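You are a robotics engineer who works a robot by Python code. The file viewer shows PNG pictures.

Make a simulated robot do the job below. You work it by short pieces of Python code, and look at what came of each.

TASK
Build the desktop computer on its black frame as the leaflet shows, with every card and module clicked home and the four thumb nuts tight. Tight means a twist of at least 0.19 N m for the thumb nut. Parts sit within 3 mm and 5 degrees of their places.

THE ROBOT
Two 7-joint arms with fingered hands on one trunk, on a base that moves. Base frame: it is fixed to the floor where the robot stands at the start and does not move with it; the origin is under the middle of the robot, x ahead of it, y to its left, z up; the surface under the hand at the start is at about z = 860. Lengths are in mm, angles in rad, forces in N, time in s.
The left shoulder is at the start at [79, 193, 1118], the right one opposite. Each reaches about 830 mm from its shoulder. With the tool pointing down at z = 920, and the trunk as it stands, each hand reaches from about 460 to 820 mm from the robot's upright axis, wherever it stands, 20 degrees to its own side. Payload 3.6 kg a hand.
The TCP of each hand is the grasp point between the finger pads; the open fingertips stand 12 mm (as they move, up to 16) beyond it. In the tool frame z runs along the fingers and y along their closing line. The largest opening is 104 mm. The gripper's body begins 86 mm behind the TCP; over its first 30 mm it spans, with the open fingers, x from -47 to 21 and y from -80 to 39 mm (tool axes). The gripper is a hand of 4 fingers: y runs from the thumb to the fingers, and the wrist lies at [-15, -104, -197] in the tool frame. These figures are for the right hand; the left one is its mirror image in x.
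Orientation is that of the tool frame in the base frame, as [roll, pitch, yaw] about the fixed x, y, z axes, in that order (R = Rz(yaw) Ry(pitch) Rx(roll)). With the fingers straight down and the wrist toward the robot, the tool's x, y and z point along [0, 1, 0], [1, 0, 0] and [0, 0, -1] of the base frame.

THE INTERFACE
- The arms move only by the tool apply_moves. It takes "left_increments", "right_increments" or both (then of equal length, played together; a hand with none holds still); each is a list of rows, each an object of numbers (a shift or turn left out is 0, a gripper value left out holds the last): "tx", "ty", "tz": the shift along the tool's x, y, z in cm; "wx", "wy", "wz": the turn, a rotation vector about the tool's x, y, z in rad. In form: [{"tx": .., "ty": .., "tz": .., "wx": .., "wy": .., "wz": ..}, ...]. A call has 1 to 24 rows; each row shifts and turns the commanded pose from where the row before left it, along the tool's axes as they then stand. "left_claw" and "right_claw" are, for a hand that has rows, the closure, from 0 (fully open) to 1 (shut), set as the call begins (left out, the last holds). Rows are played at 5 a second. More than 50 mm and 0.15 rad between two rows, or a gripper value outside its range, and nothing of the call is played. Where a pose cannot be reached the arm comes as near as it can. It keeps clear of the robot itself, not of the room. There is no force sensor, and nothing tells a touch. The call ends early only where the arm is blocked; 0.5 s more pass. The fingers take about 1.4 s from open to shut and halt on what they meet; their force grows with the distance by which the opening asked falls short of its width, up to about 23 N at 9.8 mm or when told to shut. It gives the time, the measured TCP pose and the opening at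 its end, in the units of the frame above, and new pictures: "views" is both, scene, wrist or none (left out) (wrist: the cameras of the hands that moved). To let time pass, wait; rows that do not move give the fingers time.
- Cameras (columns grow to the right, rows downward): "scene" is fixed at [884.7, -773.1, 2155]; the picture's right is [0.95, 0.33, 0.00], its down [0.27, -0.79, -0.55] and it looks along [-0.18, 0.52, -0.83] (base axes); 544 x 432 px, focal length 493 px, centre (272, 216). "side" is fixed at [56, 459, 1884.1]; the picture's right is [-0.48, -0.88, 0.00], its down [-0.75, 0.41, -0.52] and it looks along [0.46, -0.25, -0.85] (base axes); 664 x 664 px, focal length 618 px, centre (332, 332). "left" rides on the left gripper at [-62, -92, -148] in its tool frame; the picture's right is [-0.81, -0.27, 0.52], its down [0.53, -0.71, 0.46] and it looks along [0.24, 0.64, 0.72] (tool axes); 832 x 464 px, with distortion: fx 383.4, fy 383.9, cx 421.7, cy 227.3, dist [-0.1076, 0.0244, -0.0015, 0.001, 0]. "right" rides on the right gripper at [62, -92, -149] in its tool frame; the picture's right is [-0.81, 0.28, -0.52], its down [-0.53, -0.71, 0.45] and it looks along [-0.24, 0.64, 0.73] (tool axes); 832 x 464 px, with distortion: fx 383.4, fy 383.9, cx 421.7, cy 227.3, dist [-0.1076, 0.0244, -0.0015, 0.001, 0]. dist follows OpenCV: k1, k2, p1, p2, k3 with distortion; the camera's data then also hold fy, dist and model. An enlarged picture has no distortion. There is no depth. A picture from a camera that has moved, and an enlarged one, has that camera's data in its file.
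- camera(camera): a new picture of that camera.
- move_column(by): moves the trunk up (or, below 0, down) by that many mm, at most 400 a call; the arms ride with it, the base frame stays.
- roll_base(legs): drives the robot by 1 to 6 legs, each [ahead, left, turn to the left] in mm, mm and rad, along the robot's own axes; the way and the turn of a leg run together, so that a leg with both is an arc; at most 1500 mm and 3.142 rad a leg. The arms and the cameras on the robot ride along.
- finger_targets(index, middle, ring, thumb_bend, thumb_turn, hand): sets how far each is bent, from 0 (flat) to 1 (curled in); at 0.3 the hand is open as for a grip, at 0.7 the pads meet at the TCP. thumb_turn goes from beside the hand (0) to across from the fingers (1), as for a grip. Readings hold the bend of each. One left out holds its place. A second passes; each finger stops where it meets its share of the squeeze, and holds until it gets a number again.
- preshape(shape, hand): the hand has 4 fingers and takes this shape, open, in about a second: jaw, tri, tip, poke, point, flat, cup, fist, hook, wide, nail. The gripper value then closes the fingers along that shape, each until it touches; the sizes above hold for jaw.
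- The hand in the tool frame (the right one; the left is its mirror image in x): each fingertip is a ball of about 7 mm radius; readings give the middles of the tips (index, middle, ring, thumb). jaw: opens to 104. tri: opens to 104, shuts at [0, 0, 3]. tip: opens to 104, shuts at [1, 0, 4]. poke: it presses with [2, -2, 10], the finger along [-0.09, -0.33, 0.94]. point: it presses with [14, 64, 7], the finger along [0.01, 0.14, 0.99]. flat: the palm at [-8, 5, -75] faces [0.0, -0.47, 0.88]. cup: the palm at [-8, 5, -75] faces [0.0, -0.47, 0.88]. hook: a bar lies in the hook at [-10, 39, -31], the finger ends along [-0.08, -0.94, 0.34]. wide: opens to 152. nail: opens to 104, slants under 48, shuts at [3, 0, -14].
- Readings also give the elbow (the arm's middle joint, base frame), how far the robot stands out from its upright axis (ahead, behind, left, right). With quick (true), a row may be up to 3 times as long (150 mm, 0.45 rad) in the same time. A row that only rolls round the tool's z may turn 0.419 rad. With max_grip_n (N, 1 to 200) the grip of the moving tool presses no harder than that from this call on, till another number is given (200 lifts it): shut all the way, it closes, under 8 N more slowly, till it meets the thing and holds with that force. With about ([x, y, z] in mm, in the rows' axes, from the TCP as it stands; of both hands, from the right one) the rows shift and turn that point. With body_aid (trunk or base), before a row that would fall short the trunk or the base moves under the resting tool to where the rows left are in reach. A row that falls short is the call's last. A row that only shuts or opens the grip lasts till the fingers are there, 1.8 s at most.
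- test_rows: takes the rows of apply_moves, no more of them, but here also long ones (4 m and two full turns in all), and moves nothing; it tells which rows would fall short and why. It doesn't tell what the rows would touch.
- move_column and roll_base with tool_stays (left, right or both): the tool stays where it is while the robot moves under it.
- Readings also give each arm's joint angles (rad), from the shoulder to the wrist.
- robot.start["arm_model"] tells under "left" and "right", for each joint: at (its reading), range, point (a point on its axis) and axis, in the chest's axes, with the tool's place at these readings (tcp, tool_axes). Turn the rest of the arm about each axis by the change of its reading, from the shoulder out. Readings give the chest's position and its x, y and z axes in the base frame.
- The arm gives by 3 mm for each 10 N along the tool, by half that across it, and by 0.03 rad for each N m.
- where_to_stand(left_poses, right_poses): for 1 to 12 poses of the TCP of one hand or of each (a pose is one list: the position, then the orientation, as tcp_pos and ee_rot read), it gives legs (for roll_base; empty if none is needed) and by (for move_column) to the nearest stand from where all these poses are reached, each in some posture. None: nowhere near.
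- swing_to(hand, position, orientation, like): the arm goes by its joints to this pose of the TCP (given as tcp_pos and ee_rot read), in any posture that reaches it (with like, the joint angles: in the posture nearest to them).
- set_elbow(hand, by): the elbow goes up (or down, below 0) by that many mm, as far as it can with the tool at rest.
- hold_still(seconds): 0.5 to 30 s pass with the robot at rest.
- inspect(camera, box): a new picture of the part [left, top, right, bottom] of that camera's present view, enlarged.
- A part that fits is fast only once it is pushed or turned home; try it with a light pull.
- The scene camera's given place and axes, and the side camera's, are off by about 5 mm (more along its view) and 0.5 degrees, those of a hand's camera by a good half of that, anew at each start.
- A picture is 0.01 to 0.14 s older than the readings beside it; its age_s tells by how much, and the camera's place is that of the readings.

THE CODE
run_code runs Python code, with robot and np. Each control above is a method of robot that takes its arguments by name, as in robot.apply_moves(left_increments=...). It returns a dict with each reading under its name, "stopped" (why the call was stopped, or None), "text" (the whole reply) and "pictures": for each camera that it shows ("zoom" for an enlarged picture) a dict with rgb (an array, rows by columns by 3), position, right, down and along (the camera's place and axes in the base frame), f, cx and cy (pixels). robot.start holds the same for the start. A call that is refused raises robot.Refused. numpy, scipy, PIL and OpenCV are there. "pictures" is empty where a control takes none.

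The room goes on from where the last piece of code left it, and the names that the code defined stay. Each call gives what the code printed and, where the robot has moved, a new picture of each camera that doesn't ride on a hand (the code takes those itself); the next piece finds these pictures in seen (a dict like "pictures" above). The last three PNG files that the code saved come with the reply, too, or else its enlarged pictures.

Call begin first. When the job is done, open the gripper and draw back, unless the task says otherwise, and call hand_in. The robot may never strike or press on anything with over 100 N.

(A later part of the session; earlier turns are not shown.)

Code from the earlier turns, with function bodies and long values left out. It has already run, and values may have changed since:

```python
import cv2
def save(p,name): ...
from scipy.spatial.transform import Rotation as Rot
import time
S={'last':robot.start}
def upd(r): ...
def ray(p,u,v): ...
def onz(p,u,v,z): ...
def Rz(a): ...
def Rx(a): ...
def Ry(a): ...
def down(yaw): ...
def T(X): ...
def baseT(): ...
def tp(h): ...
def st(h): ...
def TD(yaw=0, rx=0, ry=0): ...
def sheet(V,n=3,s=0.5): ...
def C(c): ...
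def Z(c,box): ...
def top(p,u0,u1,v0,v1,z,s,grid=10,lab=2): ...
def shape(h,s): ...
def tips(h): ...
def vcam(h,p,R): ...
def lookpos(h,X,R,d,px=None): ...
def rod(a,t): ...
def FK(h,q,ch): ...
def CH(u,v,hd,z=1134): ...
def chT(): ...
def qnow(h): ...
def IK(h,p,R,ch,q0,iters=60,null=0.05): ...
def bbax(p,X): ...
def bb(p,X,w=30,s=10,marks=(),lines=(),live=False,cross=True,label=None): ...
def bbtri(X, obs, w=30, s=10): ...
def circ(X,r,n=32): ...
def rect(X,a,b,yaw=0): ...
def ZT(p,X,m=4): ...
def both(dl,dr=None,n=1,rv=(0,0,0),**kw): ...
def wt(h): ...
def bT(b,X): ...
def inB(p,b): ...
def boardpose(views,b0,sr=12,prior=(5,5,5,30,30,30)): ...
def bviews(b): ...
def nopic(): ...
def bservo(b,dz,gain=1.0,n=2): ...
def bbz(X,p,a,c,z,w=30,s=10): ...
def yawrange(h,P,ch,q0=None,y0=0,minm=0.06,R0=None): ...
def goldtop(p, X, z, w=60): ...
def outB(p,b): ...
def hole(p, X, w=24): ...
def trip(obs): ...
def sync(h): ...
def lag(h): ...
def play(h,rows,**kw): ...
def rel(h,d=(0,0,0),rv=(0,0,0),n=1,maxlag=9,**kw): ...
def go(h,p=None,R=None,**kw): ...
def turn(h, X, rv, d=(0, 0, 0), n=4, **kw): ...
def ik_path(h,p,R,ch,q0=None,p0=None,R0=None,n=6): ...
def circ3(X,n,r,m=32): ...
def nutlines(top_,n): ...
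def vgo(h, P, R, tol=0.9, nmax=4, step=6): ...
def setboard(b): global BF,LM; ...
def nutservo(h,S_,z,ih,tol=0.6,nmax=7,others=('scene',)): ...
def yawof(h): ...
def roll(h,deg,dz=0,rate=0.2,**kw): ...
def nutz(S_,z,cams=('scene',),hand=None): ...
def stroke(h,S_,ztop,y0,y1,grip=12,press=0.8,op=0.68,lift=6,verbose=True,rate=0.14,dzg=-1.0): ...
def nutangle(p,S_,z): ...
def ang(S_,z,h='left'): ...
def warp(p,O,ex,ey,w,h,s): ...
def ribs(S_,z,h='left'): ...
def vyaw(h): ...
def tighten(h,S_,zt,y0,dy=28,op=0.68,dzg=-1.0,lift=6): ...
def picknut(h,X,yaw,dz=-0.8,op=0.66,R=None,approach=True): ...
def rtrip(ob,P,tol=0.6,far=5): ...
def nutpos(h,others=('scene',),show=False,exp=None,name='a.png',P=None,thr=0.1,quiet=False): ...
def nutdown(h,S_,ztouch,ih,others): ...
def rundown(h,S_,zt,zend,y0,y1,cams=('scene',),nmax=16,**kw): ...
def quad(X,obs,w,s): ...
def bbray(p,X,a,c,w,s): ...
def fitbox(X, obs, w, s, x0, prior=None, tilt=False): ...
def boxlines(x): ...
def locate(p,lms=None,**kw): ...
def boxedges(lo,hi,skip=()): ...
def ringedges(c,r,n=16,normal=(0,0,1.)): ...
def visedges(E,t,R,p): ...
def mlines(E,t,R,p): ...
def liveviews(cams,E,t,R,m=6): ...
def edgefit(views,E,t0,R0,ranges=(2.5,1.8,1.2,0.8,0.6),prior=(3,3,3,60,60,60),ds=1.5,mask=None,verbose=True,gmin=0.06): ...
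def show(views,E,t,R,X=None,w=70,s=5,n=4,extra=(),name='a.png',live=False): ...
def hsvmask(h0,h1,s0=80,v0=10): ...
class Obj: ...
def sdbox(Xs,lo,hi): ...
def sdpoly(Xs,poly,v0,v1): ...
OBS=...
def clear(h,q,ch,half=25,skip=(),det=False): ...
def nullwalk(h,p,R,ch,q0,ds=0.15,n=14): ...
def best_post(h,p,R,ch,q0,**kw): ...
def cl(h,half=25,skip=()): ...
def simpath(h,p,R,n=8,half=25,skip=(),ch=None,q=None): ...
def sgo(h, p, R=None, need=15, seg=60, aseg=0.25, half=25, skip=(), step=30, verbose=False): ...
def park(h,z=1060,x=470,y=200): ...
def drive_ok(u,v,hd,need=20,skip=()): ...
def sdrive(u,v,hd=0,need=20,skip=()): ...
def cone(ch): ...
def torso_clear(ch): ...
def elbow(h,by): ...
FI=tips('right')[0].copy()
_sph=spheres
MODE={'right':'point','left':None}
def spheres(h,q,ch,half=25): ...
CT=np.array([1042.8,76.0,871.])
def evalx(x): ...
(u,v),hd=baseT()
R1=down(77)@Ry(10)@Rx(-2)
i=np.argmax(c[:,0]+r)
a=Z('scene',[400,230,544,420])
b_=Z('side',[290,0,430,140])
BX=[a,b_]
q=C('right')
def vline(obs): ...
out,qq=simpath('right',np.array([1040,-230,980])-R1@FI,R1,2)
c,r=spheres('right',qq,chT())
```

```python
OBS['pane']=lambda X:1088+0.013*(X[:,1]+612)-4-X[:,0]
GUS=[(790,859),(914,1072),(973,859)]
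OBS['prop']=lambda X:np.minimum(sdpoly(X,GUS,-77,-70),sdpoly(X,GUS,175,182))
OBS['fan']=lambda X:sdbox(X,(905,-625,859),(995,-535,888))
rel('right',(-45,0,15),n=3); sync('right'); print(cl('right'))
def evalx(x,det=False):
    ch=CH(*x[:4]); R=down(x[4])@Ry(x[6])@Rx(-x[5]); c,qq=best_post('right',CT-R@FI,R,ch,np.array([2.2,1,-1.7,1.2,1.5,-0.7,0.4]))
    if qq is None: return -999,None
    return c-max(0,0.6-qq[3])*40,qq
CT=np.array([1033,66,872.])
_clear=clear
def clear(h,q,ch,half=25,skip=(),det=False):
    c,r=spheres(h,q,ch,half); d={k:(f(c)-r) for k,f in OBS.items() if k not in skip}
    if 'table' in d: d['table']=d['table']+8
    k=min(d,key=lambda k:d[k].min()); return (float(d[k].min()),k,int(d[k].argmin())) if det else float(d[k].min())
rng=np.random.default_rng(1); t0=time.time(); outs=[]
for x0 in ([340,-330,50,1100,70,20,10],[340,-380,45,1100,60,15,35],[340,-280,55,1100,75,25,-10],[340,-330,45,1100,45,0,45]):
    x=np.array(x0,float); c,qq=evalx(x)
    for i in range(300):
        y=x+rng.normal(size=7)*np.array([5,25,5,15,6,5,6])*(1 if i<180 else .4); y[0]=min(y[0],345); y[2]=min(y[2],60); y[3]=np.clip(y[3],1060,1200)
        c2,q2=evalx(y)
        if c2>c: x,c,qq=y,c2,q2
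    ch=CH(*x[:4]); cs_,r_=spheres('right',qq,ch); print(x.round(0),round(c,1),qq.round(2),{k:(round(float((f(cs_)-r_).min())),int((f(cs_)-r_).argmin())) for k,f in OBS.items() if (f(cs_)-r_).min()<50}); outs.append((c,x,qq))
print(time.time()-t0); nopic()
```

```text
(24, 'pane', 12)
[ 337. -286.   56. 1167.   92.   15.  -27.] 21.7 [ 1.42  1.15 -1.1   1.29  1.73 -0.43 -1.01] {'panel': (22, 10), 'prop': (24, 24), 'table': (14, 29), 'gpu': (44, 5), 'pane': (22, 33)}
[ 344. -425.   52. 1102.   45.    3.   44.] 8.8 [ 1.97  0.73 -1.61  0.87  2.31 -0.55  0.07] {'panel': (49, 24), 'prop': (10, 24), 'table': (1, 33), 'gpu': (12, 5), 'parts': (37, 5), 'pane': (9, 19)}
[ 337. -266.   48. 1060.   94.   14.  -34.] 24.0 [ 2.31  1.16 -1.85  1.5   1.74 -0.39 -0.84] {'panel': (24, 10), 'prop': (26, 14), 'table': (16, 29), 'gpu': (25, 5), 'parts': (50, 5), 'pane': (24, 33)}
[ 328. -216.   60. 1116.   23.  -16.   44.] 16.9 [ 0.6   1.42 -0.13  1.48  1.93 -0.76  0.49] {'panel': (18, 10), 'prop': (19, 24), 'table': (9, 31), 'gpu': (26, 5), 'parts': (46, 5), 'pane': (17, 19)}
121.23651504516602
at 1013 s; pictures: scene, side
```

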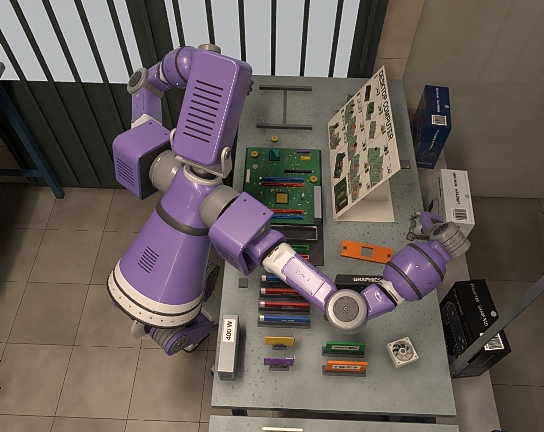

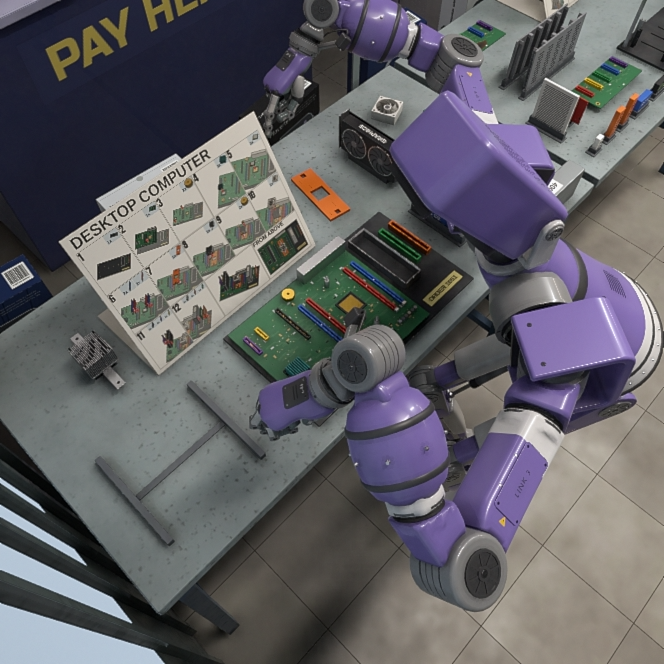

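```python
ch=chT()
def Rof(a): return down(a[0])@Ry(a[2])@Rx(-a[1])
def ev(P,a,q0):
    R=Rof(a); c,qq=best_post('right',np.array(P)-R@FI,R,ch,q0)
    return (c,qq) if qq is not None else (-999,None)
PATH=[]; a=np.array([93,14,-30.]); qq=np.array([2.2,1.15,-1.7,1.4,1.74,-0.45,-0.85]); rng=np.random.default_rng(2)
for P in [(1033,66,872),(1028,25,872),(1022,-15,872),(1015,-55,872),(1008,-95,872),(1005,-135,872),(1005,-175,885),(1000,-205,930)]:
    a0=a.copy(); c,q1=ev(P,a,qq); f=lambda c,a:min(c,32)-0.1*np.linalg.norm(a-a0)
    for i in range(70):
        y=a+rng.normal(size=3)*(4 if i<40 else 1.5); c2,q2=ev(P,y,qq)
        if f(c2,y)>f(c,a): a,c,q1=y,c2,q2
    qq=q1; PATH.append((np.array(P,float),a.copy(),qq.copy())); cs_,r_=spheres('right',qq,ch)
    print(P,a.round(0),qq.round(2),'elb',FK('right',qq,ch)[2][3].round(0),{k:(round(float((f_(cs_)-r_).min())),int((f_(cs_)-r_).argmin())) for k,f_ in OBS.items() if (f_(cs_)-r_).min()<45})
st('right')
```

```text
(1033, 66, 872) [ 95.  13. -34.] [ 2.07  1.16 -1.69  1.46  1.6  -0.35 -0.77] elb [ 857. -399. 1072.] {'panel': (25, 10), 'prop': (26, 14), 'table': (17, 29), 'gpu': (38, 5), 'pane': (24, 33)}
(1028, 25, 872) [ 96.  10. -32.] [ 2.61  1.17 -2.4   1.54  1.96 -0.23 -0.93] elb [ 851. -414. 1131.] {'panel': (32, 12), 'prop': (28, 15), 'table': (22, 29), 'pane': (28, 33)}
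(1022, -15, 872) [ 94.   6. -24.] [ 2.75  1.24 -2.48  1.59  1.94 -0.4  -0.8 ] elb [ 843. -440. 1136.] {'panel': (34, 12), 'prop': (33, 18), 'table': (25, 26), 'pane': (32, 33)}
(1015, -55, 872) [ 94.  -3. -14.] [ 2.21  1.34 -1.67  1.53  1.74 -0.92 -0.68] elb [ 843. -453. 1091.] {'panel': (37, 12), 'prop': (32, 25), 'table': (27, 26), 'pane': (33, 12)}
(1008, -95, 872) [ 94.  -4. -13.] [ 2.06  1.45 -1.5   1.59  1.76 -0.97 -0.73] elb [ 829. -484. 1084.] {'prop': (32, 25), 'table': (27, 26), 'pane': (36, 12)}
(1005, -135, 872) [ 94.  -4. -13.] [ 2.81  1.55 -2.27  1.64  1.82 -0.95 -0.81] elb [ 813. -513. 1091.] {'table': (27, 26), 'pane': (38, 12)}
(1005, -175, 885) [ 94.  -4. -13.] [ 1.78  1.65 -1.21  1.65  1.89 -1.   -0.89] elb [ 795. -538. 1097.] {'table': (40, 26), 'pane': (38, 12)}
(1000, -205, 930) [ 94.  -4. -13.] [ 2.07  1.72 -1.34  1.66  1.89 -1.17 -0.9 ] elb [ 782. -554. 1096.] {'pane': (42, 12)}
right uvz [ 991.3 -295.9  990.1] rpy [ 9.7 -1.8 76.1] w 95.9 q [ 2.31  1.74 -1.4   1.52  2.05 -1.42 -0.56] elb [ 776. -563. 1093.]
at 1013 s; pictures: none, as the robot has not moved
```

```python
def fgo(P,a,need=17,step=15,seg=25):
    R=Rof(a); c=sgo('right',np.array(P,float)-R@FI,R,need=need,seg=seg,aseg=0.1,step=step,skip=('table',)); ez_=T(S['last']['right_elbow'])[2]
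    if not 1075<ez_<1120: elbow('right',float(1095-ez_))
    print(wt('right')[0],cl('right',skip=('table',)),qnow('right').round(2),round(ez_))
for P,a,_ in PATH[::-1][:6]:
    fgo([P[0],P[1],max(P[2],887)],a,seg=40)
save(C('right'),'a.png')
```

```text
[ 999.5 -208.1  931.8] (44, 'pane', 12) [ 2.23  1.72 -1.47  1.67  1.86 -1.19 -0.89] 1088
[1006.9 -175.7  887.1] (38, 'pane', 12) [ 2.14  1.65 -1.54  1.66  1.85 -1.03 -0.88] 1090
[1003.7 -138.8  888.5] (41, 'pane', 12) [ 2.13  1.56 -1.52  1.65  1.79 -1.02 -0.77] 1088
[1008.2  -96.3  886.1] (35, 'prop', 25) [ 2.12  1.44 -1.51  1.6   1.75 -1.   -0.71] 1086
[1014.7  -55.8  886.1] (32, 'panel', 12) [ 2.15  1.34 -1.56  1.53  1.72 -0.96 -0.67] 1090
[1023.3  -14.3  886.1] (29, 'panel', 12) [ 2.06  1.34 -1.56  1.59  1.64 -0.66 -0.7 ] 1082
at 1025 s; pictures: scene, side, a.png
```

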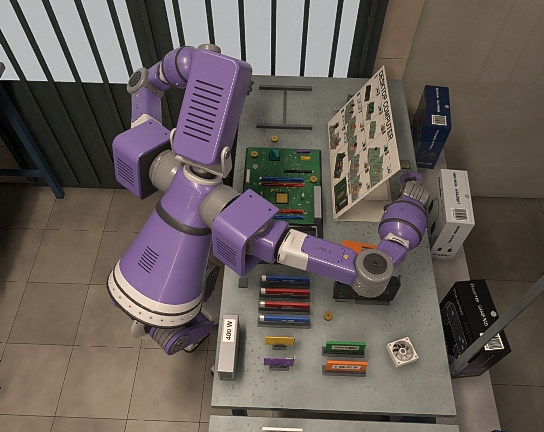

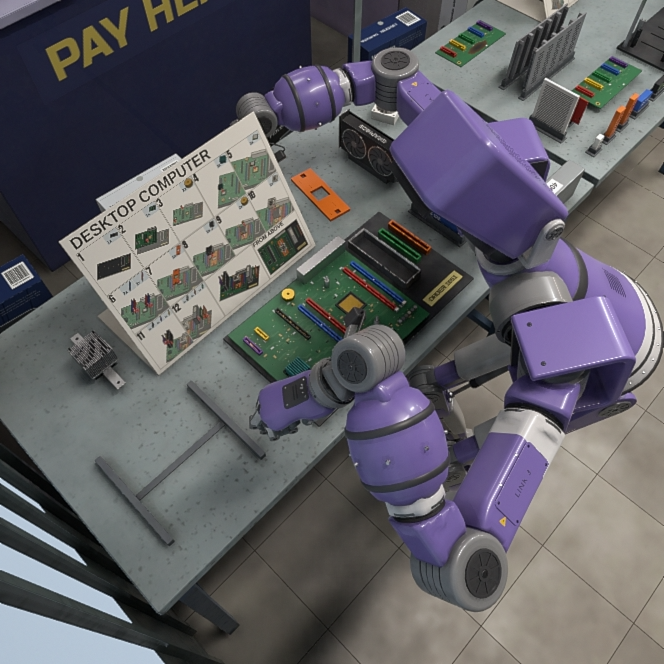

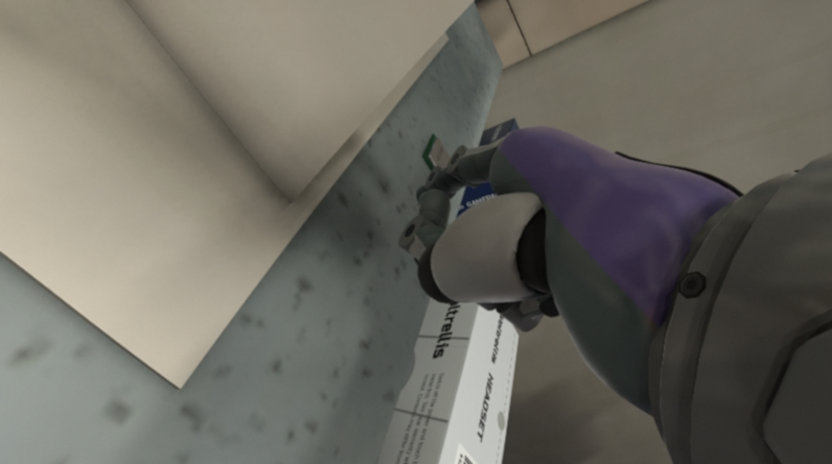

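```python
fgo((1029,25,884),PATH[1][1]); fgo((1036,69,880),PATH[0][1],need=15)
sync('right')
for i in range(8):
    rel('right',(0,0,-2 if i<3 else -1.2)); print(wt('right')[0],lag('right').round(1),tips('right')[0])
    if lag('right')[2]>1.8 or wt('right')[0][2]<869.5: break
save(np.hstack([bb(v,[1040,70,870],90,5,live=True) for v in (C('right'),C('scene'))]),'a.png')
```

```text
[1028.6   22.6  884.2] (27, 'panel', 12) [ 2.09  1.27 -1.64  1.56  1.62 -0.48 -0.79] 1076
elbow [ 861. -391. 1097.] None (20, 'pane', 33)
[1037.4   68.   878.7] (20, 'pane', 33) [ 2.25  1.13 -1.95  1.44  1.76 -0.28 -0.84] 1068
[1038.6   67.4  876.3] [ 1.2 -0.6 -0.4] [13.4 61.9 -0.2]
[1037.2   65.9  874.2] [-0.3 -2.1 -0.5] [13.4 61.9 -0.2]
[1036.7   67.4  872.1] [-0.7 -0.6 -0.6] [13.4 61.9 -0.2]
[1036.    69.4  871. ] [-0.8 -0.1 -0.3] [14.  63.4  0. ]
[1035.8   69.3  870.7] [-0.9 -0.1  0.5] [14.  63.4  0. ]
[1036.5   68.5  869.7] [-0.5 -1.2  0.4] [13.9 63.6  0.2]
[1036.5   69.6  868.8] [-0.3 -1.1  0.6] [13.9 64.6  0.1]
at 1033 s; pictures: scene, side, a.png
```

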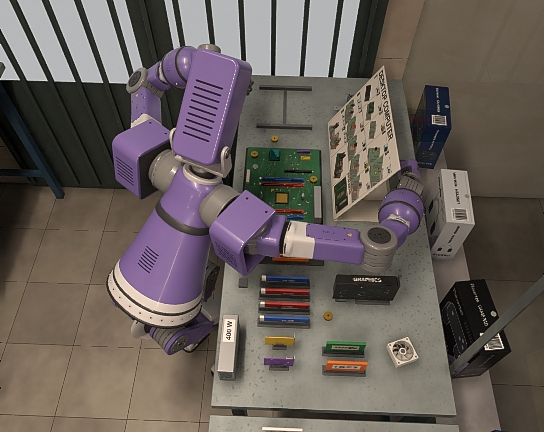

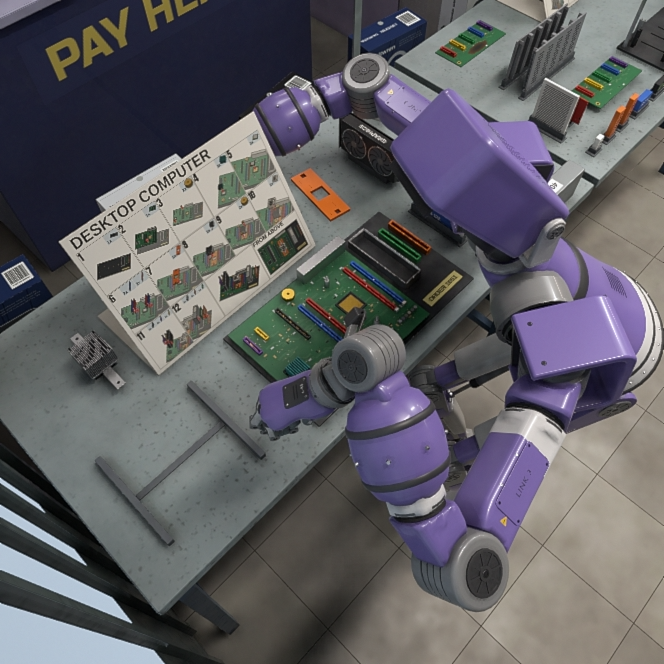

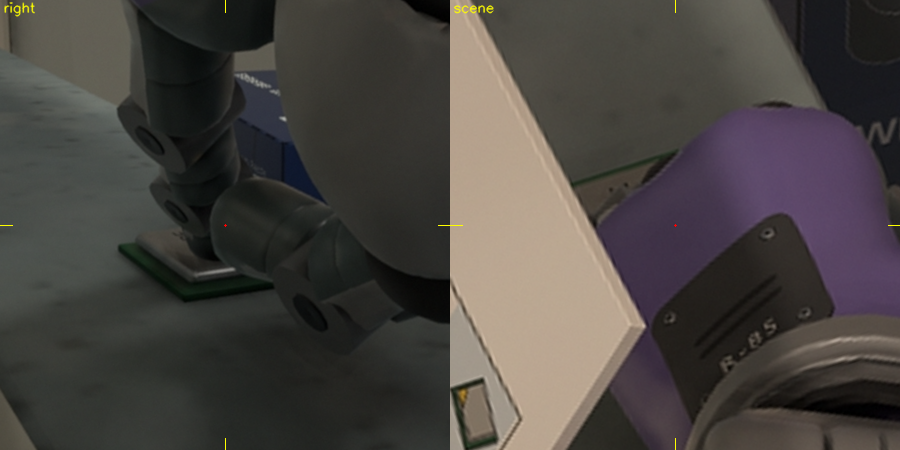

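```python
def drag(P,a,dz=0,n=6):
    F=wt('right')[0]; R=Rof(a); rv=Rot.from_matrix(R@tp('right')[1].T).as_rotvec(); d=np.array([P[0]-F[0],P[1]-F[1],dz])
    out,_=simpath('right',F+d-R@tips('right')[0],R,2,skip=('table',)); w=min(out,key=lambda o:o[0])
    if w[0]<14: raise RuntimeError('tight %s'%(w,))
    turn('right',F,rv,d,n=n); print(wt('right')[0],lag('right').round(1),tips('right')[0],cl('right',skip=('table',)),T(S['last']['right_elbow']).round(0))
    return bb(C('right'),wt('right')[0],90,4.4,live=True)
ims=[drag((1033,45),(95.5,11.5,-33),dz=-0.7)]
save(sheet(ims,1,1),'a.png')
```

```text
[1034.2   43.1  866.4] [0.2 0.  1.1] [14.8 61.1  1.7] (24, 'pane', 33) [ 856. -406. 1094.]
at 1035 s; pictures: scene, side, a.png
```

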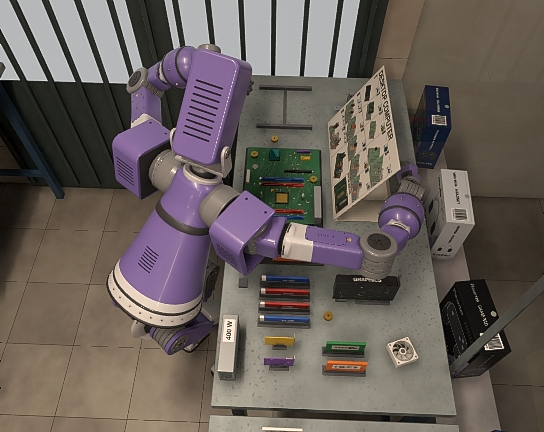

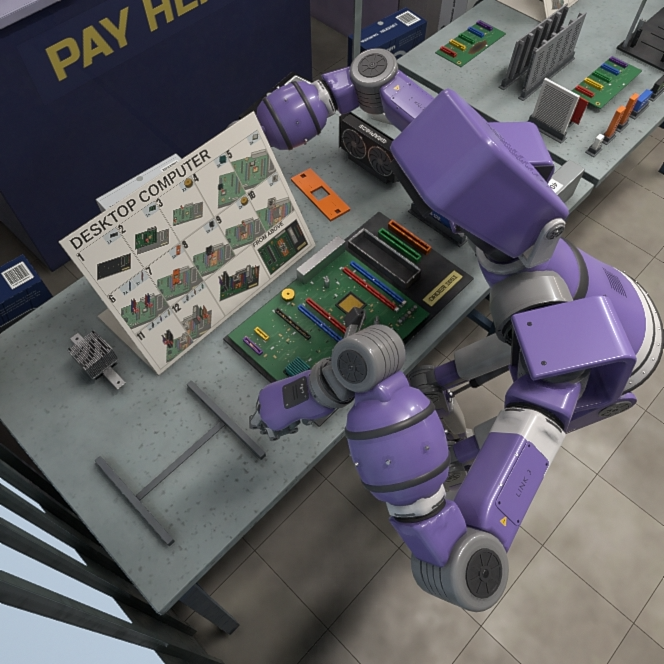

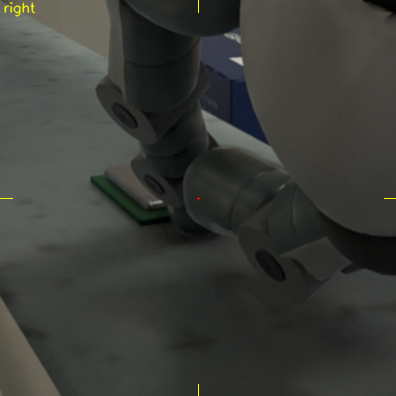

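```python
rel('right',(0,0,14),n=3); sync('right'); FIs={}
for bd in (0.22,0.16):
    upd(robot.finger_targets(hand='right',index=bd)); FIs[bd]=tips('right')[0].copy(); print(bd,tips('right').tolist(),wt('right')[0])
FIs[0.28]=FI.copy()
def spheres(h,q,ch,half=25):
    c,r=_sph(h,q,ch,half)
    if MODE[h]=='point':
        P,R=FK(h,q,ch)[:2]; k=np.array([9,40,-75.]); c[25:29]=[P+R@np.array(a) for a in [k+(FI-k)*0.4,k+(FI-k)*0.7,(18,30,-27),(14,-2,-30)]]; r[27:29]=8,10
    return c,r
rng=np.random.default_rng(3)
for bd in (0.28,0.22,0.16):
    FI=FIs[bd]; a=np.array([95,13,-34.]); P=(1042,105,866.5); c,q1=ev(P,a,qnow('right'))
    for i in range(120):
        y=a+rng.normal(size=3)*(4 if i<70 else 1.5); c2,q2=ev(P,y,qnow('right'))
        if c2>c: a,c,q1=y,c2,q2
    cs_,r_=spheres('right',q1,ch); print(bd,a.round(0),q1.round(2),'elb',FK('right',q1,ch)[2][3].round(0),{k:(round(float((f_(cs_)-r_).min())),int((f_(cs_)-r_).argmin())) for k,f_ in OBS.items() if (f_(cs_)-r_).min()<45})
save(bb(C('right'),wt('right')[0],120,4,live=True),'a.png')
```

```text
0.22 [[6.5, 66.6, -0.2], [-9.5, -8.0, -56.7], [-25.0, -10.6, -63.5], [18.3, 30.9, -26.6]] [1038.3   48.8  885.7]
0.16 [[6.7, 68.0, -1.4], [-9.5, -8.0, -56.7], [-25.0, -10.6, -63.5], [18.3, 30.9, -26.6]] [1037.3   49.8  886.8]
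0.28 [109.   6. -42.] [ 1.86  0.98 -1.31  1.21  1.7  -0.56 -1.26] elb [ 858. -348. 1037.] {'panel': (11, 9), 'prop': (10, 24), 'table': (14, 27), 'gpu': (18, 5), 'parts': (31, 5), 'pane': (10, 29)}
0.22 [109.   9. -46.] [ 1.91  1.03 -1.49  1.27  1.86 -0.38 -1.39] elb [ 859. -362. 1046.] {'panel': (20, 9), 'prop': (12, 24), 'table': (6, 28), 'gpu': (19, 5), 'parts': (38, 5), 'pane': (12, 29)}
0.16 [102.  13. -34.] [ 2.08  1.   -1.74  1.18  2.23 -0.41 -1.43] elb [ 861. -349. 1069.] {'panel': (20, 9), 'prop': (11, 24), 'table': (3, 28), 'gpu': (45, 5), 'pane': (10, 33)}
at 1038 s; pictures: scene, side, a.png
```

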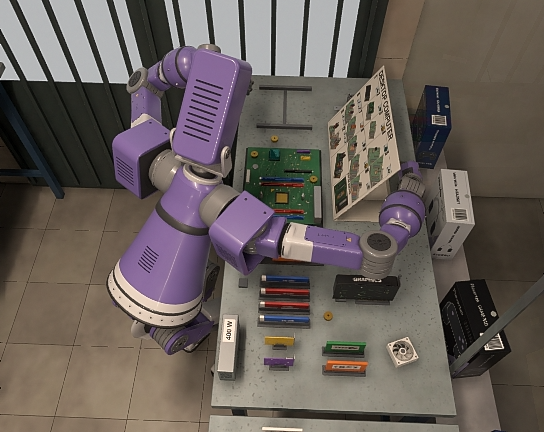

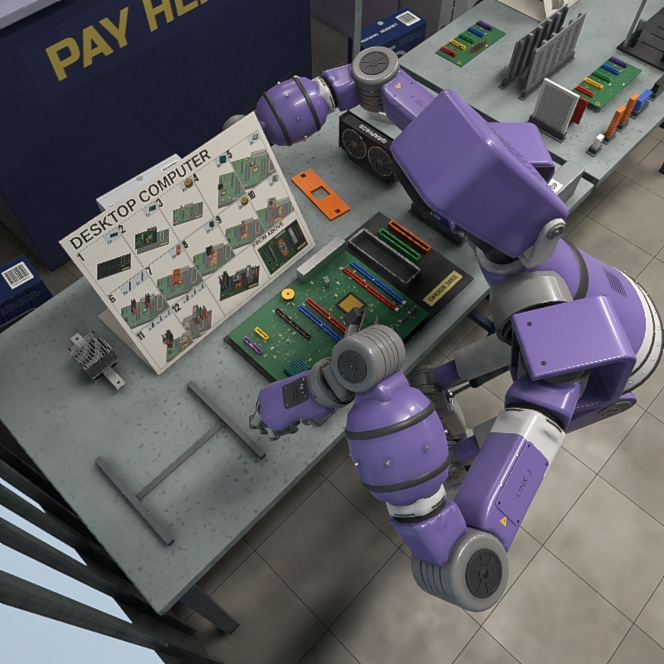

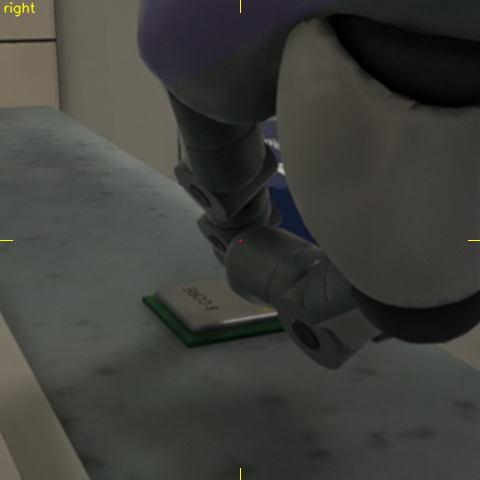

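```python
q=C('right'); F=wt('right')[0]; P_,R_=tp('right')
for nm,(a_,c_),xs in [('IP',(305,335),(14,22)),('MCP',(410,305),(0,12))]:
    Y,d_=bbray(q,F,a_,c_,120,4); Yt,dt=R_.T@(Y-P_),R_.T@d_
    print(nm,[(Yt+dt*(x_-Yt[0])/dt[0]).round(0) for x_ in xs])
print('cpu corners',[bbz(F,q,a_,c_,861.0,120,4) for a_,c_ in [(142,298),(189,341)]])
FI=FIs[0.16]
def spheres(h,q,ch,half=25):
    c,r=_sph(h,q,ch,half)
    if MODE[h]=='point':
        P,R=FK(h,q,ch)[:2]; k=np.array([9,40,-75.]); c[26:30]=[P+R@np.array(a) for a in [k+(FI-k)*0.4,k+(FI-k)*0.7,(18,31,-27),(16,12,-26)]]; r[26:30]=10,9,8,9
    return c,r
def report(qq):
    cs_,r_=spheres('right',qq,ch); return {k:(round(float((f_(cs_)-r_).min())),int((f_(cs_)-r_).argmin())) for k,f_ in OBS.items() if (f_(cs_)-r_).min()<45}
HP=[]; a=np.array([102,10,-34.]); rng=np.random.default_rng(4)
for P in [(1041,105,866.5),(1036,75,866.5),(1031,45,866.5),(1026,10,866.5),(1020,-25,866.5),(1014,-60,866.5)]:
    a0=a.copy(); c,q1=ev(P,a,qnow('right')); f=lambda c,a:min(c,26)-(0.1*np.linalg.norm(a-a0) if HP else 0)
    for i in range(150 if not HP else 60):
        y=a+rng.normal(size=3)*(3.5 if i%2 else 1.2); c2,q2=ev(P,y,qnow('right'))
        if f(c2,y)>f(c,a): a,c,q1=y,c2,q2
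    HP.append((np.array(P),a.copy())); print(P,a.round(0),q1.round(2),'elb',FK('right',q1,ch)[2][3].round(0),report(q1))
nopic()
```

```text
IP [array([14., 38.,  7.]), array([ 22.,  16., -19.])]
MCP [array([ 0., 13., -7.]), array([ 12.,  -9., -35.])]
cpu corners [array([1022.97,   87.05,  861.  ]), array([1024.05,   51.95,  861.  ])]
(1041, 105, 866.5) [106.  10. -39.] [ 2.11  1.   -1.78  1.21  2.17 -0.39 -1.45] elb [ 862. -350. 1074.] {'panel': (14, 9), 'prop': (12, 24), 'table': (4, 29), 'pane': (12, 33)}
(1036, 75, 866.5) [108.   3. -36.] [ 1.97  1.08 -1.48  1.32  1.71 -0.58 -1.1 ] elb [ 859. -376. 1058.] {'panel': (19, 10), 'prop': (28, 24), 'table': (10, 29), 'gpu': (26, 5), 'pane': (19, 33)}
(1031, 45, 866.5) [109.  -0. -33.] [ 2.    1.15 -1.5   1.4   1.66 -0.67 -1.01] elb [ 857. -396. 1066.] {'panel': (23, 10), 'prop': (37, 15), 'table': (14, 29), 'gpu': (32, 5), 'pane': (23, 33)}
(1026, 10, 866.5) [109.  -4. -29.] [ 2.11  1.21 -1.61  1.46  1.69 -0.75 -0.97] elb [ 854. -416. 1081.] {'panel': (29, 12), 'prop': (36, 16), 'table': (18, 27), 'pane': (27, 33)}
(1020, -25, 866.5) [108.  -3. -27.] [ 2.76  1.2  -2.48  1.53  2.08 -0.54 -1.14] elb [ 845. -431. 1143.] {'panel': (37, 12), 'prop': (27, 21), 'table': (18, 27), 'pane': (31, 33)}
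(1014, -60, 866.5) [108.  -3. -27.] [ 2.76  1.36 -2.38  1.61  1.93 -0.64 -1.1 ] elb [ 834. -470. 1119.] {'prop': (26, 26), 'table': (18, 27), 'pane': (37, 33)}
at 1038 s; pictures: none, as the robot has not moved
```

```python
fgo((1022,-15,892),(97,3,-24)); fgo((1008,-100,915),(95,-4,-13),seg=40)
ims=[]
for tb,tt in [(1.0,1.0),(1.0,0.8),(1.0,0.3)]:
    upd(robot.finger_targets(hand='right',thumb_bend=tb,thumb_turn=tt)); print(tb,tt,tips('right').tolist(),S['last']['right_bend']); ims.append(C('right')['rgb'][110:370,340:600])
save(np.hstack(ims),'a.png')
```

```text
[1015.4   -7.2  899.1] (24, 'panel', 12) [ 2.41  1.33 -1.92  1.6   1.75 -0.68 -0.76] 1100
[1002.7  -88.5  921.2] (42, 'pane', 12) [ 2.51  1.47 -1.82  1.63  1.79 -1.08 -0.72] 1096
1.0 1.0 [[8.9, 78.2, -6.6], [-9.5, -8.0, -56.7], [-25.0, -10.6, -63.5], [14.1, 36.6, -33.5]] [0.16, 1.0, 1.0, 1.0, 0.91]
1.0 0.8 [[8.9, 78.2, -6.6], [-9.5, -8.0, -56.7], [-25.0, -10.6, -63.5], [18.2, 36.5, -37.6]] [0.16, 1.0, 1.0, 1.0, 0.86]
1.0 0.3 [[8.9, 78.2, -6.6], [-9.5, -8.0, -56.7], [-25.0, -10.6, -63.5], [18.7, 35.8, -36.9]] [0.16, 1.0, 1.0, 1.0, 0.85]
at 1046 s; pictures: scene, side, a.png
```

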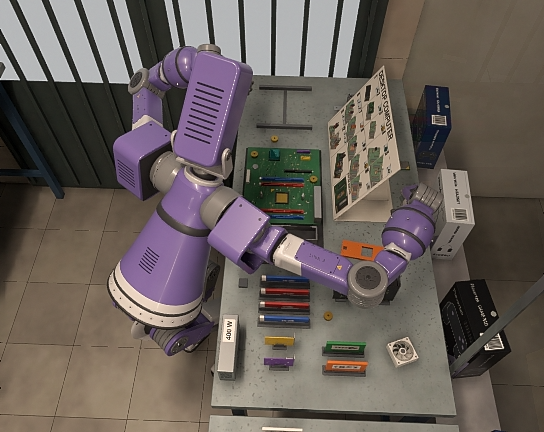

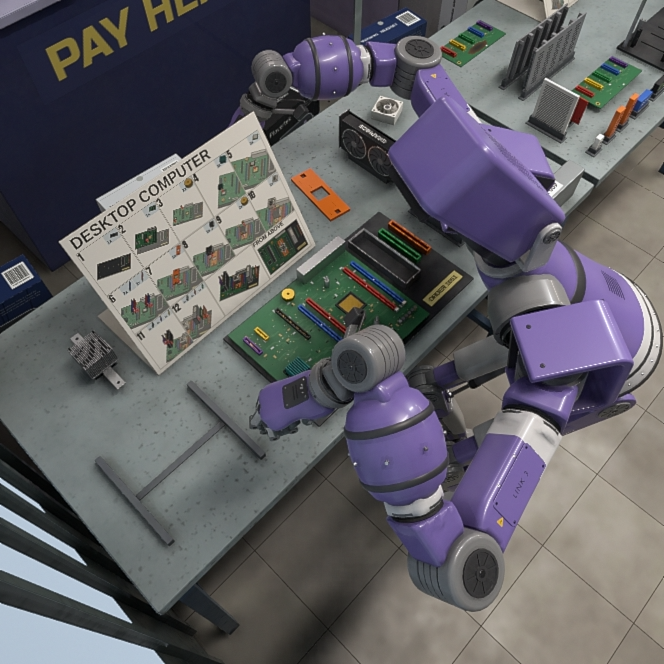

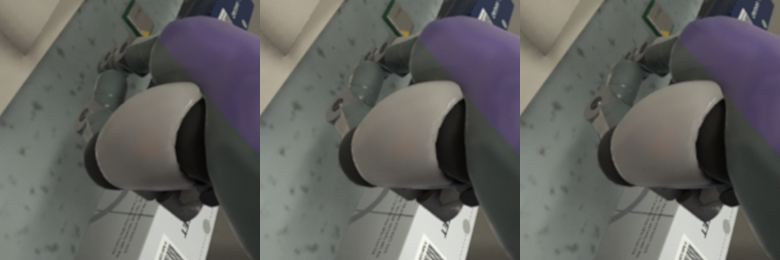

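```python
upd(robot.finger_targets(hand='right',index=0.22))
for i in range(3): upd(robot.hold_still(seconds=1.5)); print(tips('right').tolist(),S['last']['right_bend'])
FI=tips('right')[0].copy(); TH_=tips('right')[3].copy()
def spheres(h,q,ch,half=25):
    c,r=_sph(h,q,ch,half)
    if MODE[h]=='point':
        P,R=FK(h,q,ch)[:2]; k=np.array([9,40,-75.]); c[26:30]=[P+R@np.array(a) for a in [k+(FI-k)*0.4,k+(FI-k)*0.7,TH_,TH_+[-2,-15,9]]]; r[26:30]=10,9,8,9
    return c,r
ECPU=boxedges([-18.75,-18.75,0.3],[18.75,18.75,1.9])+boxedges([-15.5,-15.5,1.9],[15.5,15.5,4.8],skip=('z-',))
t,R=np.array([1042.5,70,859.3]),Rz(1); V=liveviews(['right','scene'],ECPU,t,R,m=14)
t,R,_=edgefit(V,ECPU,t,R,ranges=(5,3,2,1.2,0.8),prior=(6,6,0.5,1,1,200)); show(V,ECPU,t,R,w=70,s=5); CPt,CPR=t,R
HP=[]; a=np.array([104,5,-36.]); rng=np.random.default_rng(4)
for P in [(t[0]-1,t[1]+28,866.5),(1036,70,866.5),(1031,40,866.5),(1026,5,866.5),(1020,-30,866.5),(1014,-65,866.5)]:
    a0=a.copy(); c,q1=ev(P,a,qnow('right')); f=lambda c,a:min(c,26)-(0.1*np.linalg.norm(a-a0) if HP else 0)
    for i in range(150 if not HP else 60):
        y=a+rng.normal(size=3)*(3.5 if i%2 else 1.2); c2,q2=ev(P,y,qnow('right'))
        if f(c2,y)>f(c,a): a,c,q1=y,c2,q2
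    HP.append((np.array(P),a.copy())); print(np.round(P),a.round(0),q1.round(2),'elb',FK('right',q1,ch)[2][3].round(0),report(q1))
```

```text
[[6.6, 69.7, -1.2], [-9.5, -8.0, -56.7], [-25.0, -10.6, -63.5], [18.7, 35.8, -36.9]] [0.22, 1.0, 1.0, 1.0, 0.85]
[[6.6, 69.7, -1.2], [-9.5, -8.0, -56.7], [-25.0, -10.6, -63.5], [18.7, 35.8, -36.9]] [0.22, 1.0, 1.0, 1.0, 0.85]
[[6.6, 69.7, -1.2], [-9.5, -8.0, -56.7], [-25.0, -10.6, -63.5], [18.7, 35.8, -36.9]] [0.22, 1.0, 1.0, 1.0, 0.85]
fit [1040.57   69.1   859.78] rpy [ 0.  -0.  -0.2] [197, 161] inl 219
[1040.   97.  866.] [107.   8. -40.] [ 2.1   1.04 -1.75  1.28  1.97 -0.38 -1.3 ] elb [ 861. -363. 1073.] {'panel': (16, 9), 'prop': (16, 24), 'table': (7, 29), 'gpu': (44, 5), 'pane': (15, 33)}
[1036.   70.  866.] [108.   3. -39.] [ 1.96  1.12 -1.49  1.39  1.6  -0.53 -1.03] elb [ 858. -388. 1059.] {'panel': (20, 10), 'prop': (32, 24), 'table': (11, 29), 'gpu': (25, 5), 'pane': (21, 33)}
[1031.   40.  866.] [108.  -1. -34.] [ 2.07  1.17 -1.61  1.44  1.65 -0.63 -0.98] elb [ 856. -403. 1075.] {'panel': (25, 10), 'prop': (34, 15), 'table': (16, 29), 'gpu': (41, 5), 'pane': (24, 33)}
[1026.    5.  866.] [108.  -3. -29.] [ 2.7   1.11 -2.46  1.47  2.12 -0.49 -1.13] elb [ 850. -403. 1149.] {'panel': (30, 10), 'prop': (36, 16), 'table': (18, 27), 'pane': (26, 33)}
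[1020.  -30.  866.] [108.  -4. -27.] [ 2.1   1.33 -1.6   1.55  1.71 -0.77 -0.98] elb [ 843. -452. 1082.] {'panel': (37, 12), 'prop': (26, 21), 'table': (18, 27), 'pane': (32, 33)}
[1014.  -65.  866.] [108.  -4. -27.] [ 2.77  1.39 -2.38  1.63  1.88 -0.65 -1.07] elb [ 831. -477. 1115.] {'prop': (27, 26), 'table': (18, 27), 'pane': (37, 33)}
at 1052 s; pictures: scene, side, a.png
```

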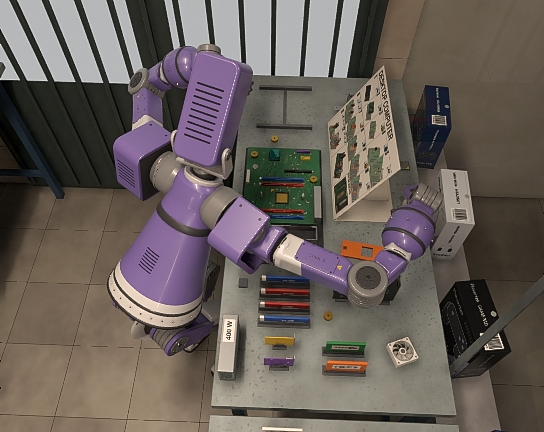

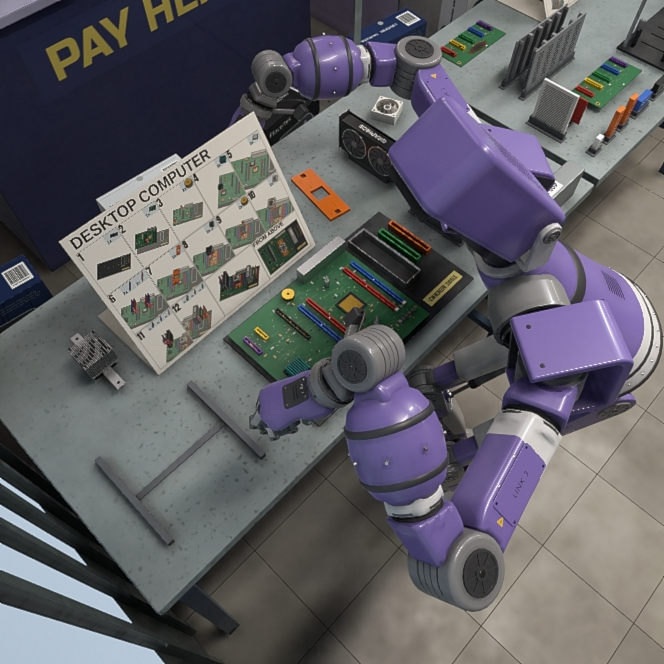

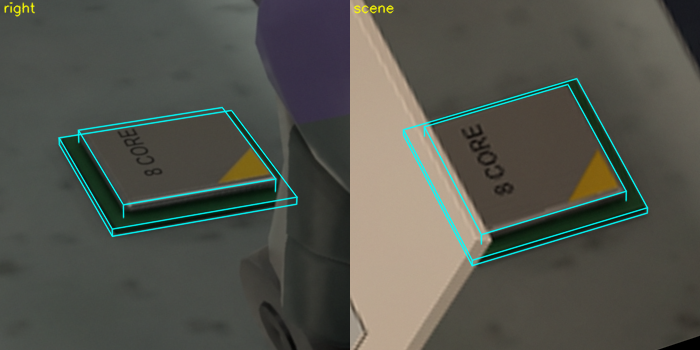

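```python
def fgo(P,a,need=17,step=15,seg=25,ez=(1066,1110)):
    R=Rof(a); c=sgo('right',np.array(P,float)-R@FI,R,need=need,seg=seg,aseg=0.1,step=step,skip=('table',)); ez_=T(S['last']['right_elbow'])[2]
    if not ez[0]<ez_<ez[1]: elbow('right',float(np.mean(ez)-ez_))
    print(wt('right')[0],cl('right',skip=('table',)),qnow('right').round(2),round(ez_))
for P,a in HP[::-1][:4]: fgo([P[0],P[1],881],a,seg=40)
fgo((1036,70,879),HP[1][1],need=14,step=10,ez=(1060,1095)); fgo((1040,98,877),(107,7,-40),need=11,step=6,seg=15,ez=(1055,1095))
sync('right')
for i in range(8):
    rel('right',(0,0,-3 if i<2 else -1.3)); print(wt('right')[0],lag('right').round(1),tips('right')[0])
    if (lag('right')[2]>1.2 and i>2) or wt('right')[0][2]<866.3: break
ims=[bb(C('right'),wt('right')[0],90,4.4,live=True)]
ims.append(drag((1037,72),HP[1][1],dz=0)); save(sheet(ims,2,1),'a.png')
```

```text
[1013.2  -64.9  881.3] (30, 'prop', 26) [ 2.38  1.44 -1.87  1.64  1.76 -0.78 -1.01] 1093
[1020.   -31.4  880.8] (31, 'prop', 21) [ 2.35  1.33 -1.85  1.56  1.78 -0.76 -0.99] 1098
[1026.3    5.5  883. ] (24, 'panel', 12) [ 2.34  1.22 -1.86  1.47  1.79 -0.72 -0.99] 1104
[1030.3   40.2  882.2] (18, 'panel', 10) [ 2.29  1.16 -1.87  1.45  1.75 -0.57 -0.98] 1104
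Traceback (most recent call last):
  File "code111", line 7, in <module>
    fgo((1036,70,879),HP[1][1],need=14,step=10,ez=(1060,1095)); fgo((1040,98,877),(107,7,-40),need=11,step=6,seg=15,ez=(1055,1095))
    ~~~^^^^^^^^^^^^^^^^^^^^^^^^^^^^^^^^^^^^^^^^^^^^^^^^^^^^^^^
  File "code111", line 3, in fgo
    R=Rof(a); c=sgo('right',np.array(P,float)-R@FI,R,need=need,seg=seg,aseg=0.1,step=step,skip=('table',)); ez_=T(S['last']['right_elbow'])[2]
                ~~~^^^^^^^^^^^^^^^^^^^^^^^^^^^^^^^^^^^^^^^^^^^^^^^^^^^^^^^^^^^^^^^^^^^^^^^^^^^^^^^^^^^^^^^
  File "code89", line 17, in sgo
    if w[0]<min(need,c0-1): raise RuntimeError('next piece too tight %s'%(w,))
                            ^^^^^^^^^^^^^^^^^^^^^^^^^^^^^^^^^^^^^^^^^^^^^^^^^^
RuntimeError: next piece too tight (13.075513527337321, 'panel', 10, np.float64(7.461667601677796e-13), np.float64(0.7715592438405849))
at 1060 s; pictures: scene, side
```

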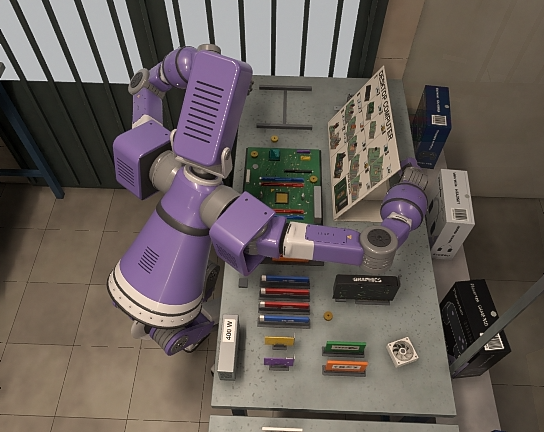

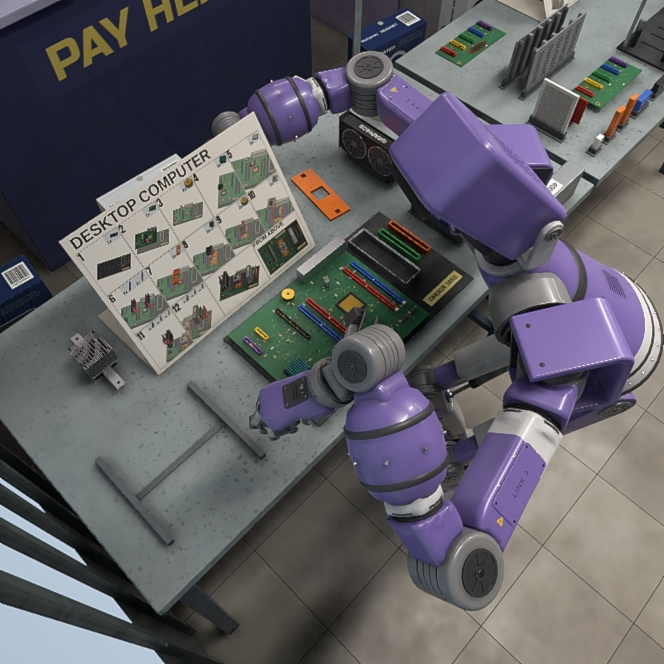

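```python
rel('right',(0,0,-5)); sync('right'); elbow('right',-32); print(report(qnow('right')))
fgo((1036,70,876),(107,4,-37),need=13,step=10,ez=(1055,1085)); print(report(qnow('right')))
fgo((1040,98,875.5),(107,7,-39),need=9,step=6,seg=15,ez=(1050,1080)); print(report(qnow('right')))
sync('right')
for i in range(8):
    rel('right',(0,0,-3 if i<2 else -1.3)); print(wt('right')[0],lag('right').round(1),tips('right')[0])
    if (lag('right')[2]>1.2 and i>2) or wt('right')[0][2]<866.3: break
ims=[bb(C('right'),wt('right')[0],90,4.4,live=True)]
ims.append(drag((1037,72),HP[1][1],dz=0)); save(sheet(ims,2,1),'a.png')
```

```text
elbow [ 858. -399. 1067.] None (20, 'panel', 10)
{'panel': (17, 10), 'prop': (37, 15), 'table': (31, 29), 'gpu': (39, 5), 'pane': (25, 33)}
[1038.3   70.7  874.4] (17, 'pane', 33) [ 2.01  1.11 -1.51  1.37  1.68 -0.57 -1.05] 1062
{'panel': (17, 10), 'prop': (33, 24), 'table': (28, 29), 'gpu': (33, 5), 'pane': (18, 33)}
[1039.4   98.3  876.4] (16, 'pane', 33) [ 1.96  1.04 -1.46  1.29  1.76 -0.52 -1.19] 1051
{'panel': (14, 9), 'prop': (16, 24), 'table': (24, 29), 'gpu': (27, 5), 'pane': (17, 33)}
[1038.2   99.2  873.1] [-1.2  0.9 -0.3] [ 6.6 69.7 -1.2]
[1037.6   98.1  870.1] [-1.7 -0.2 -0.4] [ 6.6 69.7 -1.2]
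[1039.    98.6  870.2] [-0.3  0.3  1. ] [ 6.6 69.7 -1.2]
[1039.1   98.4  868.3] [-0.2  0.1  0.4] [ 6.6 69.7 -1.2]
[1038.2   99.6  866.7] [-1.1  1.3  0.1] [ 6.6 69.7 -1.2]
[1038.7   98.7  865.2] [-0.6  0.3 -0. ] [ 6.6 69.7 -1.2]
[1036.7   71.3  865.5] [-1.3 -0.2 -0.3] [ 6.4 69.4 -1.7] (20, 'panel', 10) [ 860. -388. 1057.]
at 1069 s; pictures: scene, side, a.png
```

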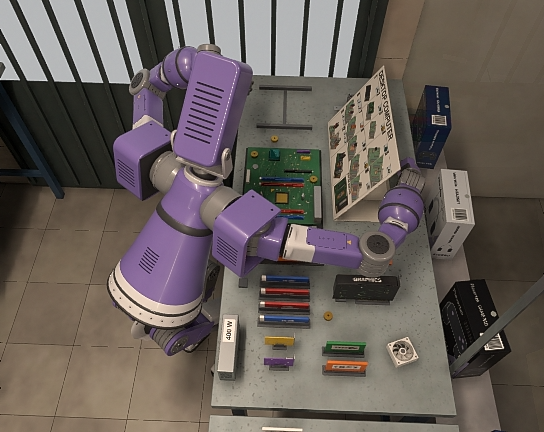

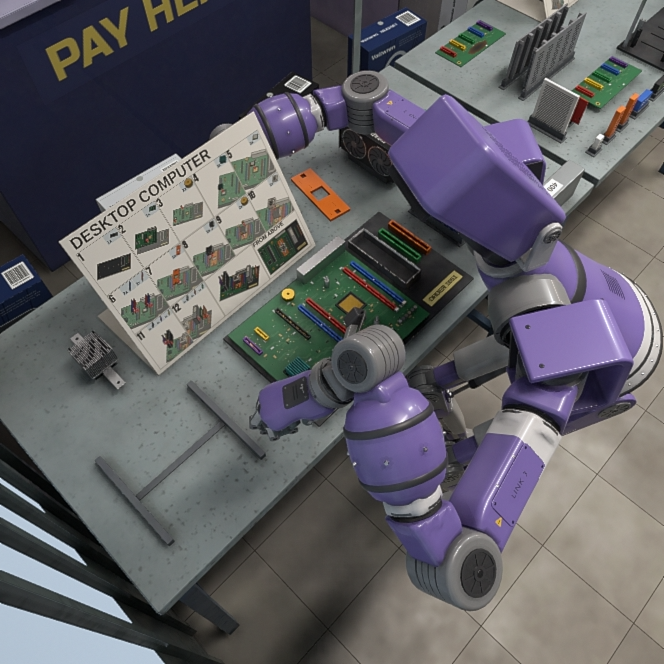

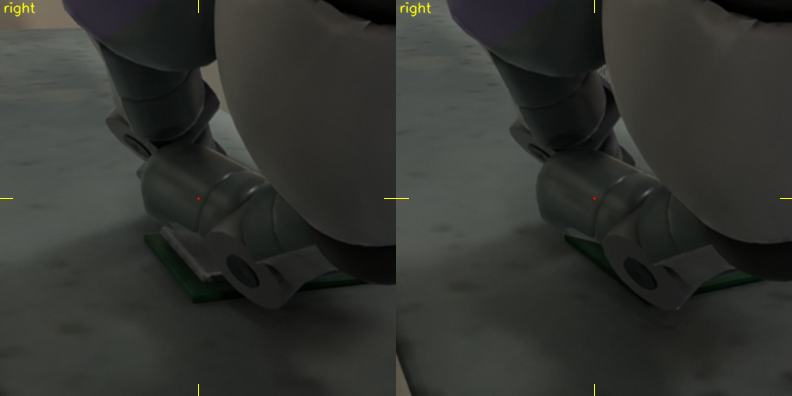

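```python
q=C('right'); F=wt('right')[0]
pts=[bbz(F,q,a_,c_,860.8,90,4.4) for a_,c_ in [(170,236),(245,295),(300,289),(358,276)]]; print(pts,F)
e1=pts[0]-pts[1]; e2=pts[3]-pts[2]; print(np.degrees(np.arctan2(e1[1],e1[0]))-90,np.degrees(np.arctan2(e2[1],e2[0])))
z=ZT(q,[F+[a_,b_,-5] for a_ in(-45,45) for b_ in(-70,10)]); im=top(z,F[0]-45,F[0]+45,F[1]-75,F[1]+15,860.8,5)
save(np.clip(im.astype(float)*2.2,0,255).astype(np.uint8),'a.png')
```

```text
[array([1026.99,   62.23,  860.8 ]), array([1030.67,   28.1 ,  860.8 ]), array([1041.6 ,   27.12,  860.8 ]), array([1055.03,   28.95,  860.8 ])] [1036.7   71.3  865.5]
6.154029501518224 7.759454526882844
at 1069 s; pictures: a.png
```

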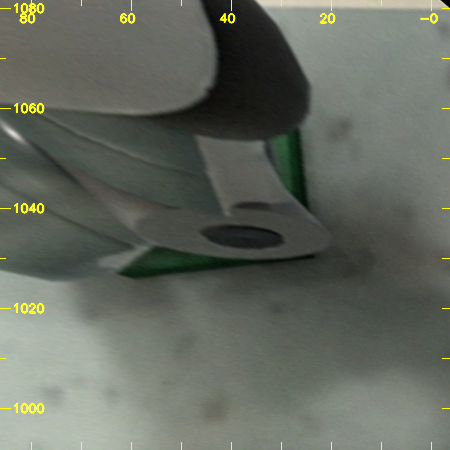

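```python
def opta(P,a,n=110,cap=26,w=0.05,seed=0):
    rng=np.random.default_rng(seed); a=np.array(a,float); a0=a.copy(); c,q1=ev(P,a,qnow('right')); f=lambda c,a:min(c,cap)-w*np.linalg.norm(a-a0)-max(0,a[1]-7)
    for i in range(n):
        y=a+rng.normal(size=3)*(3.5 if i%2 else 1.2); c2,q2=ev(P,y,qnow('right'))
        if f(c2,y)>f(c,a): a,c,q1=y,c2,q2
    print(np.round(P),a.round(0),'elb',FK('right',q1,ch)[2][3].round(0),report(q1)); return a
def drag(P,a,dz=0,n=6,need=11):
    F=wt('right')[0]; R=Rof(a); rv=Rot.from_matrix(R@tp('right')[1].T).as_rotvec(); d=np.array([P[0]-F[0],P[1]-F[1],dz])
    out,_=simpath('right',F+d-R@tips('right')[0],R,2,skip=('table',)); w=min(out,key=lambda o:o[0])
    if w[0]<need: raise RuntimeError('tight %s'%(w,))
    turn('right',F,rv,d,n=n); print(wt('right')[0],lag('right').round(1),cl('right',skip=('table',)),T(S['last']['right_elbow']).round(0))
def cpuview():
    q=C('right'); F=wt('right')[0]; z=ZT(q,[F+[a_,b_,-5] for a_ in(-45,45) for b_ in(-75,15)]); im=top(z,F[0]-45,F[0]+35,F[1]-65,F[1]+15,860.8,5,grid=0)
    im=np.clip(im.astype(float)*2.2,0,255).astype(np.uint8); cv2.circle(im,(75,175),35,(255,255,0),1); cv2.putText(im,str(F[:2]),(3,14),0,0.45,(255,255,0),1); return im
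a1=opta((1049,74,866.5),HP[1][1]); a2=opta((1045,45,866.5),a1,n=60)
drag((1037,75),HP[1][1],n=2); drag((1049,75),a1,n=6); ims=[cpuview()]
drag((1045,45),a2,n=8); ims.append(cpuview()); save(sheet(ims,2,1),'a.png')
```

```text
[1049.   74.  866.] [103.   4. -42.] elb [ 857. -388. 1053.] {'panel': (16, 10), 'prop': (22, 24), 'table': (9, 29), 'gpu': (20, 5), 'parts': (44, 5), 'pane': (15, 33)}
[1045.   45.  866.] [101.   1. -39.] elb [ 854. -410. 1061.] {'panel': (22, 10), 'prop': (27, 14), 'table': (12, 29), 'gpu': (27, 5), 'pane': (21, 33)}
[1037.5   75.9  865.6] [-0.7  0.5 -0.3] (19, 'panel', 10) [ 861. -385. 1059.]
[1049.3   73.2  866.3] [-0.2 -0.   0.8] (14, 'pane', 33) [ 861. -386. 1058.]
[1040.    49.5  867.1] [-1.6  0.3  0.9] (19, 'panel', 10) [ 856. -410. 1066.]
at 1074 s; pictures: scene, side, a.png
```

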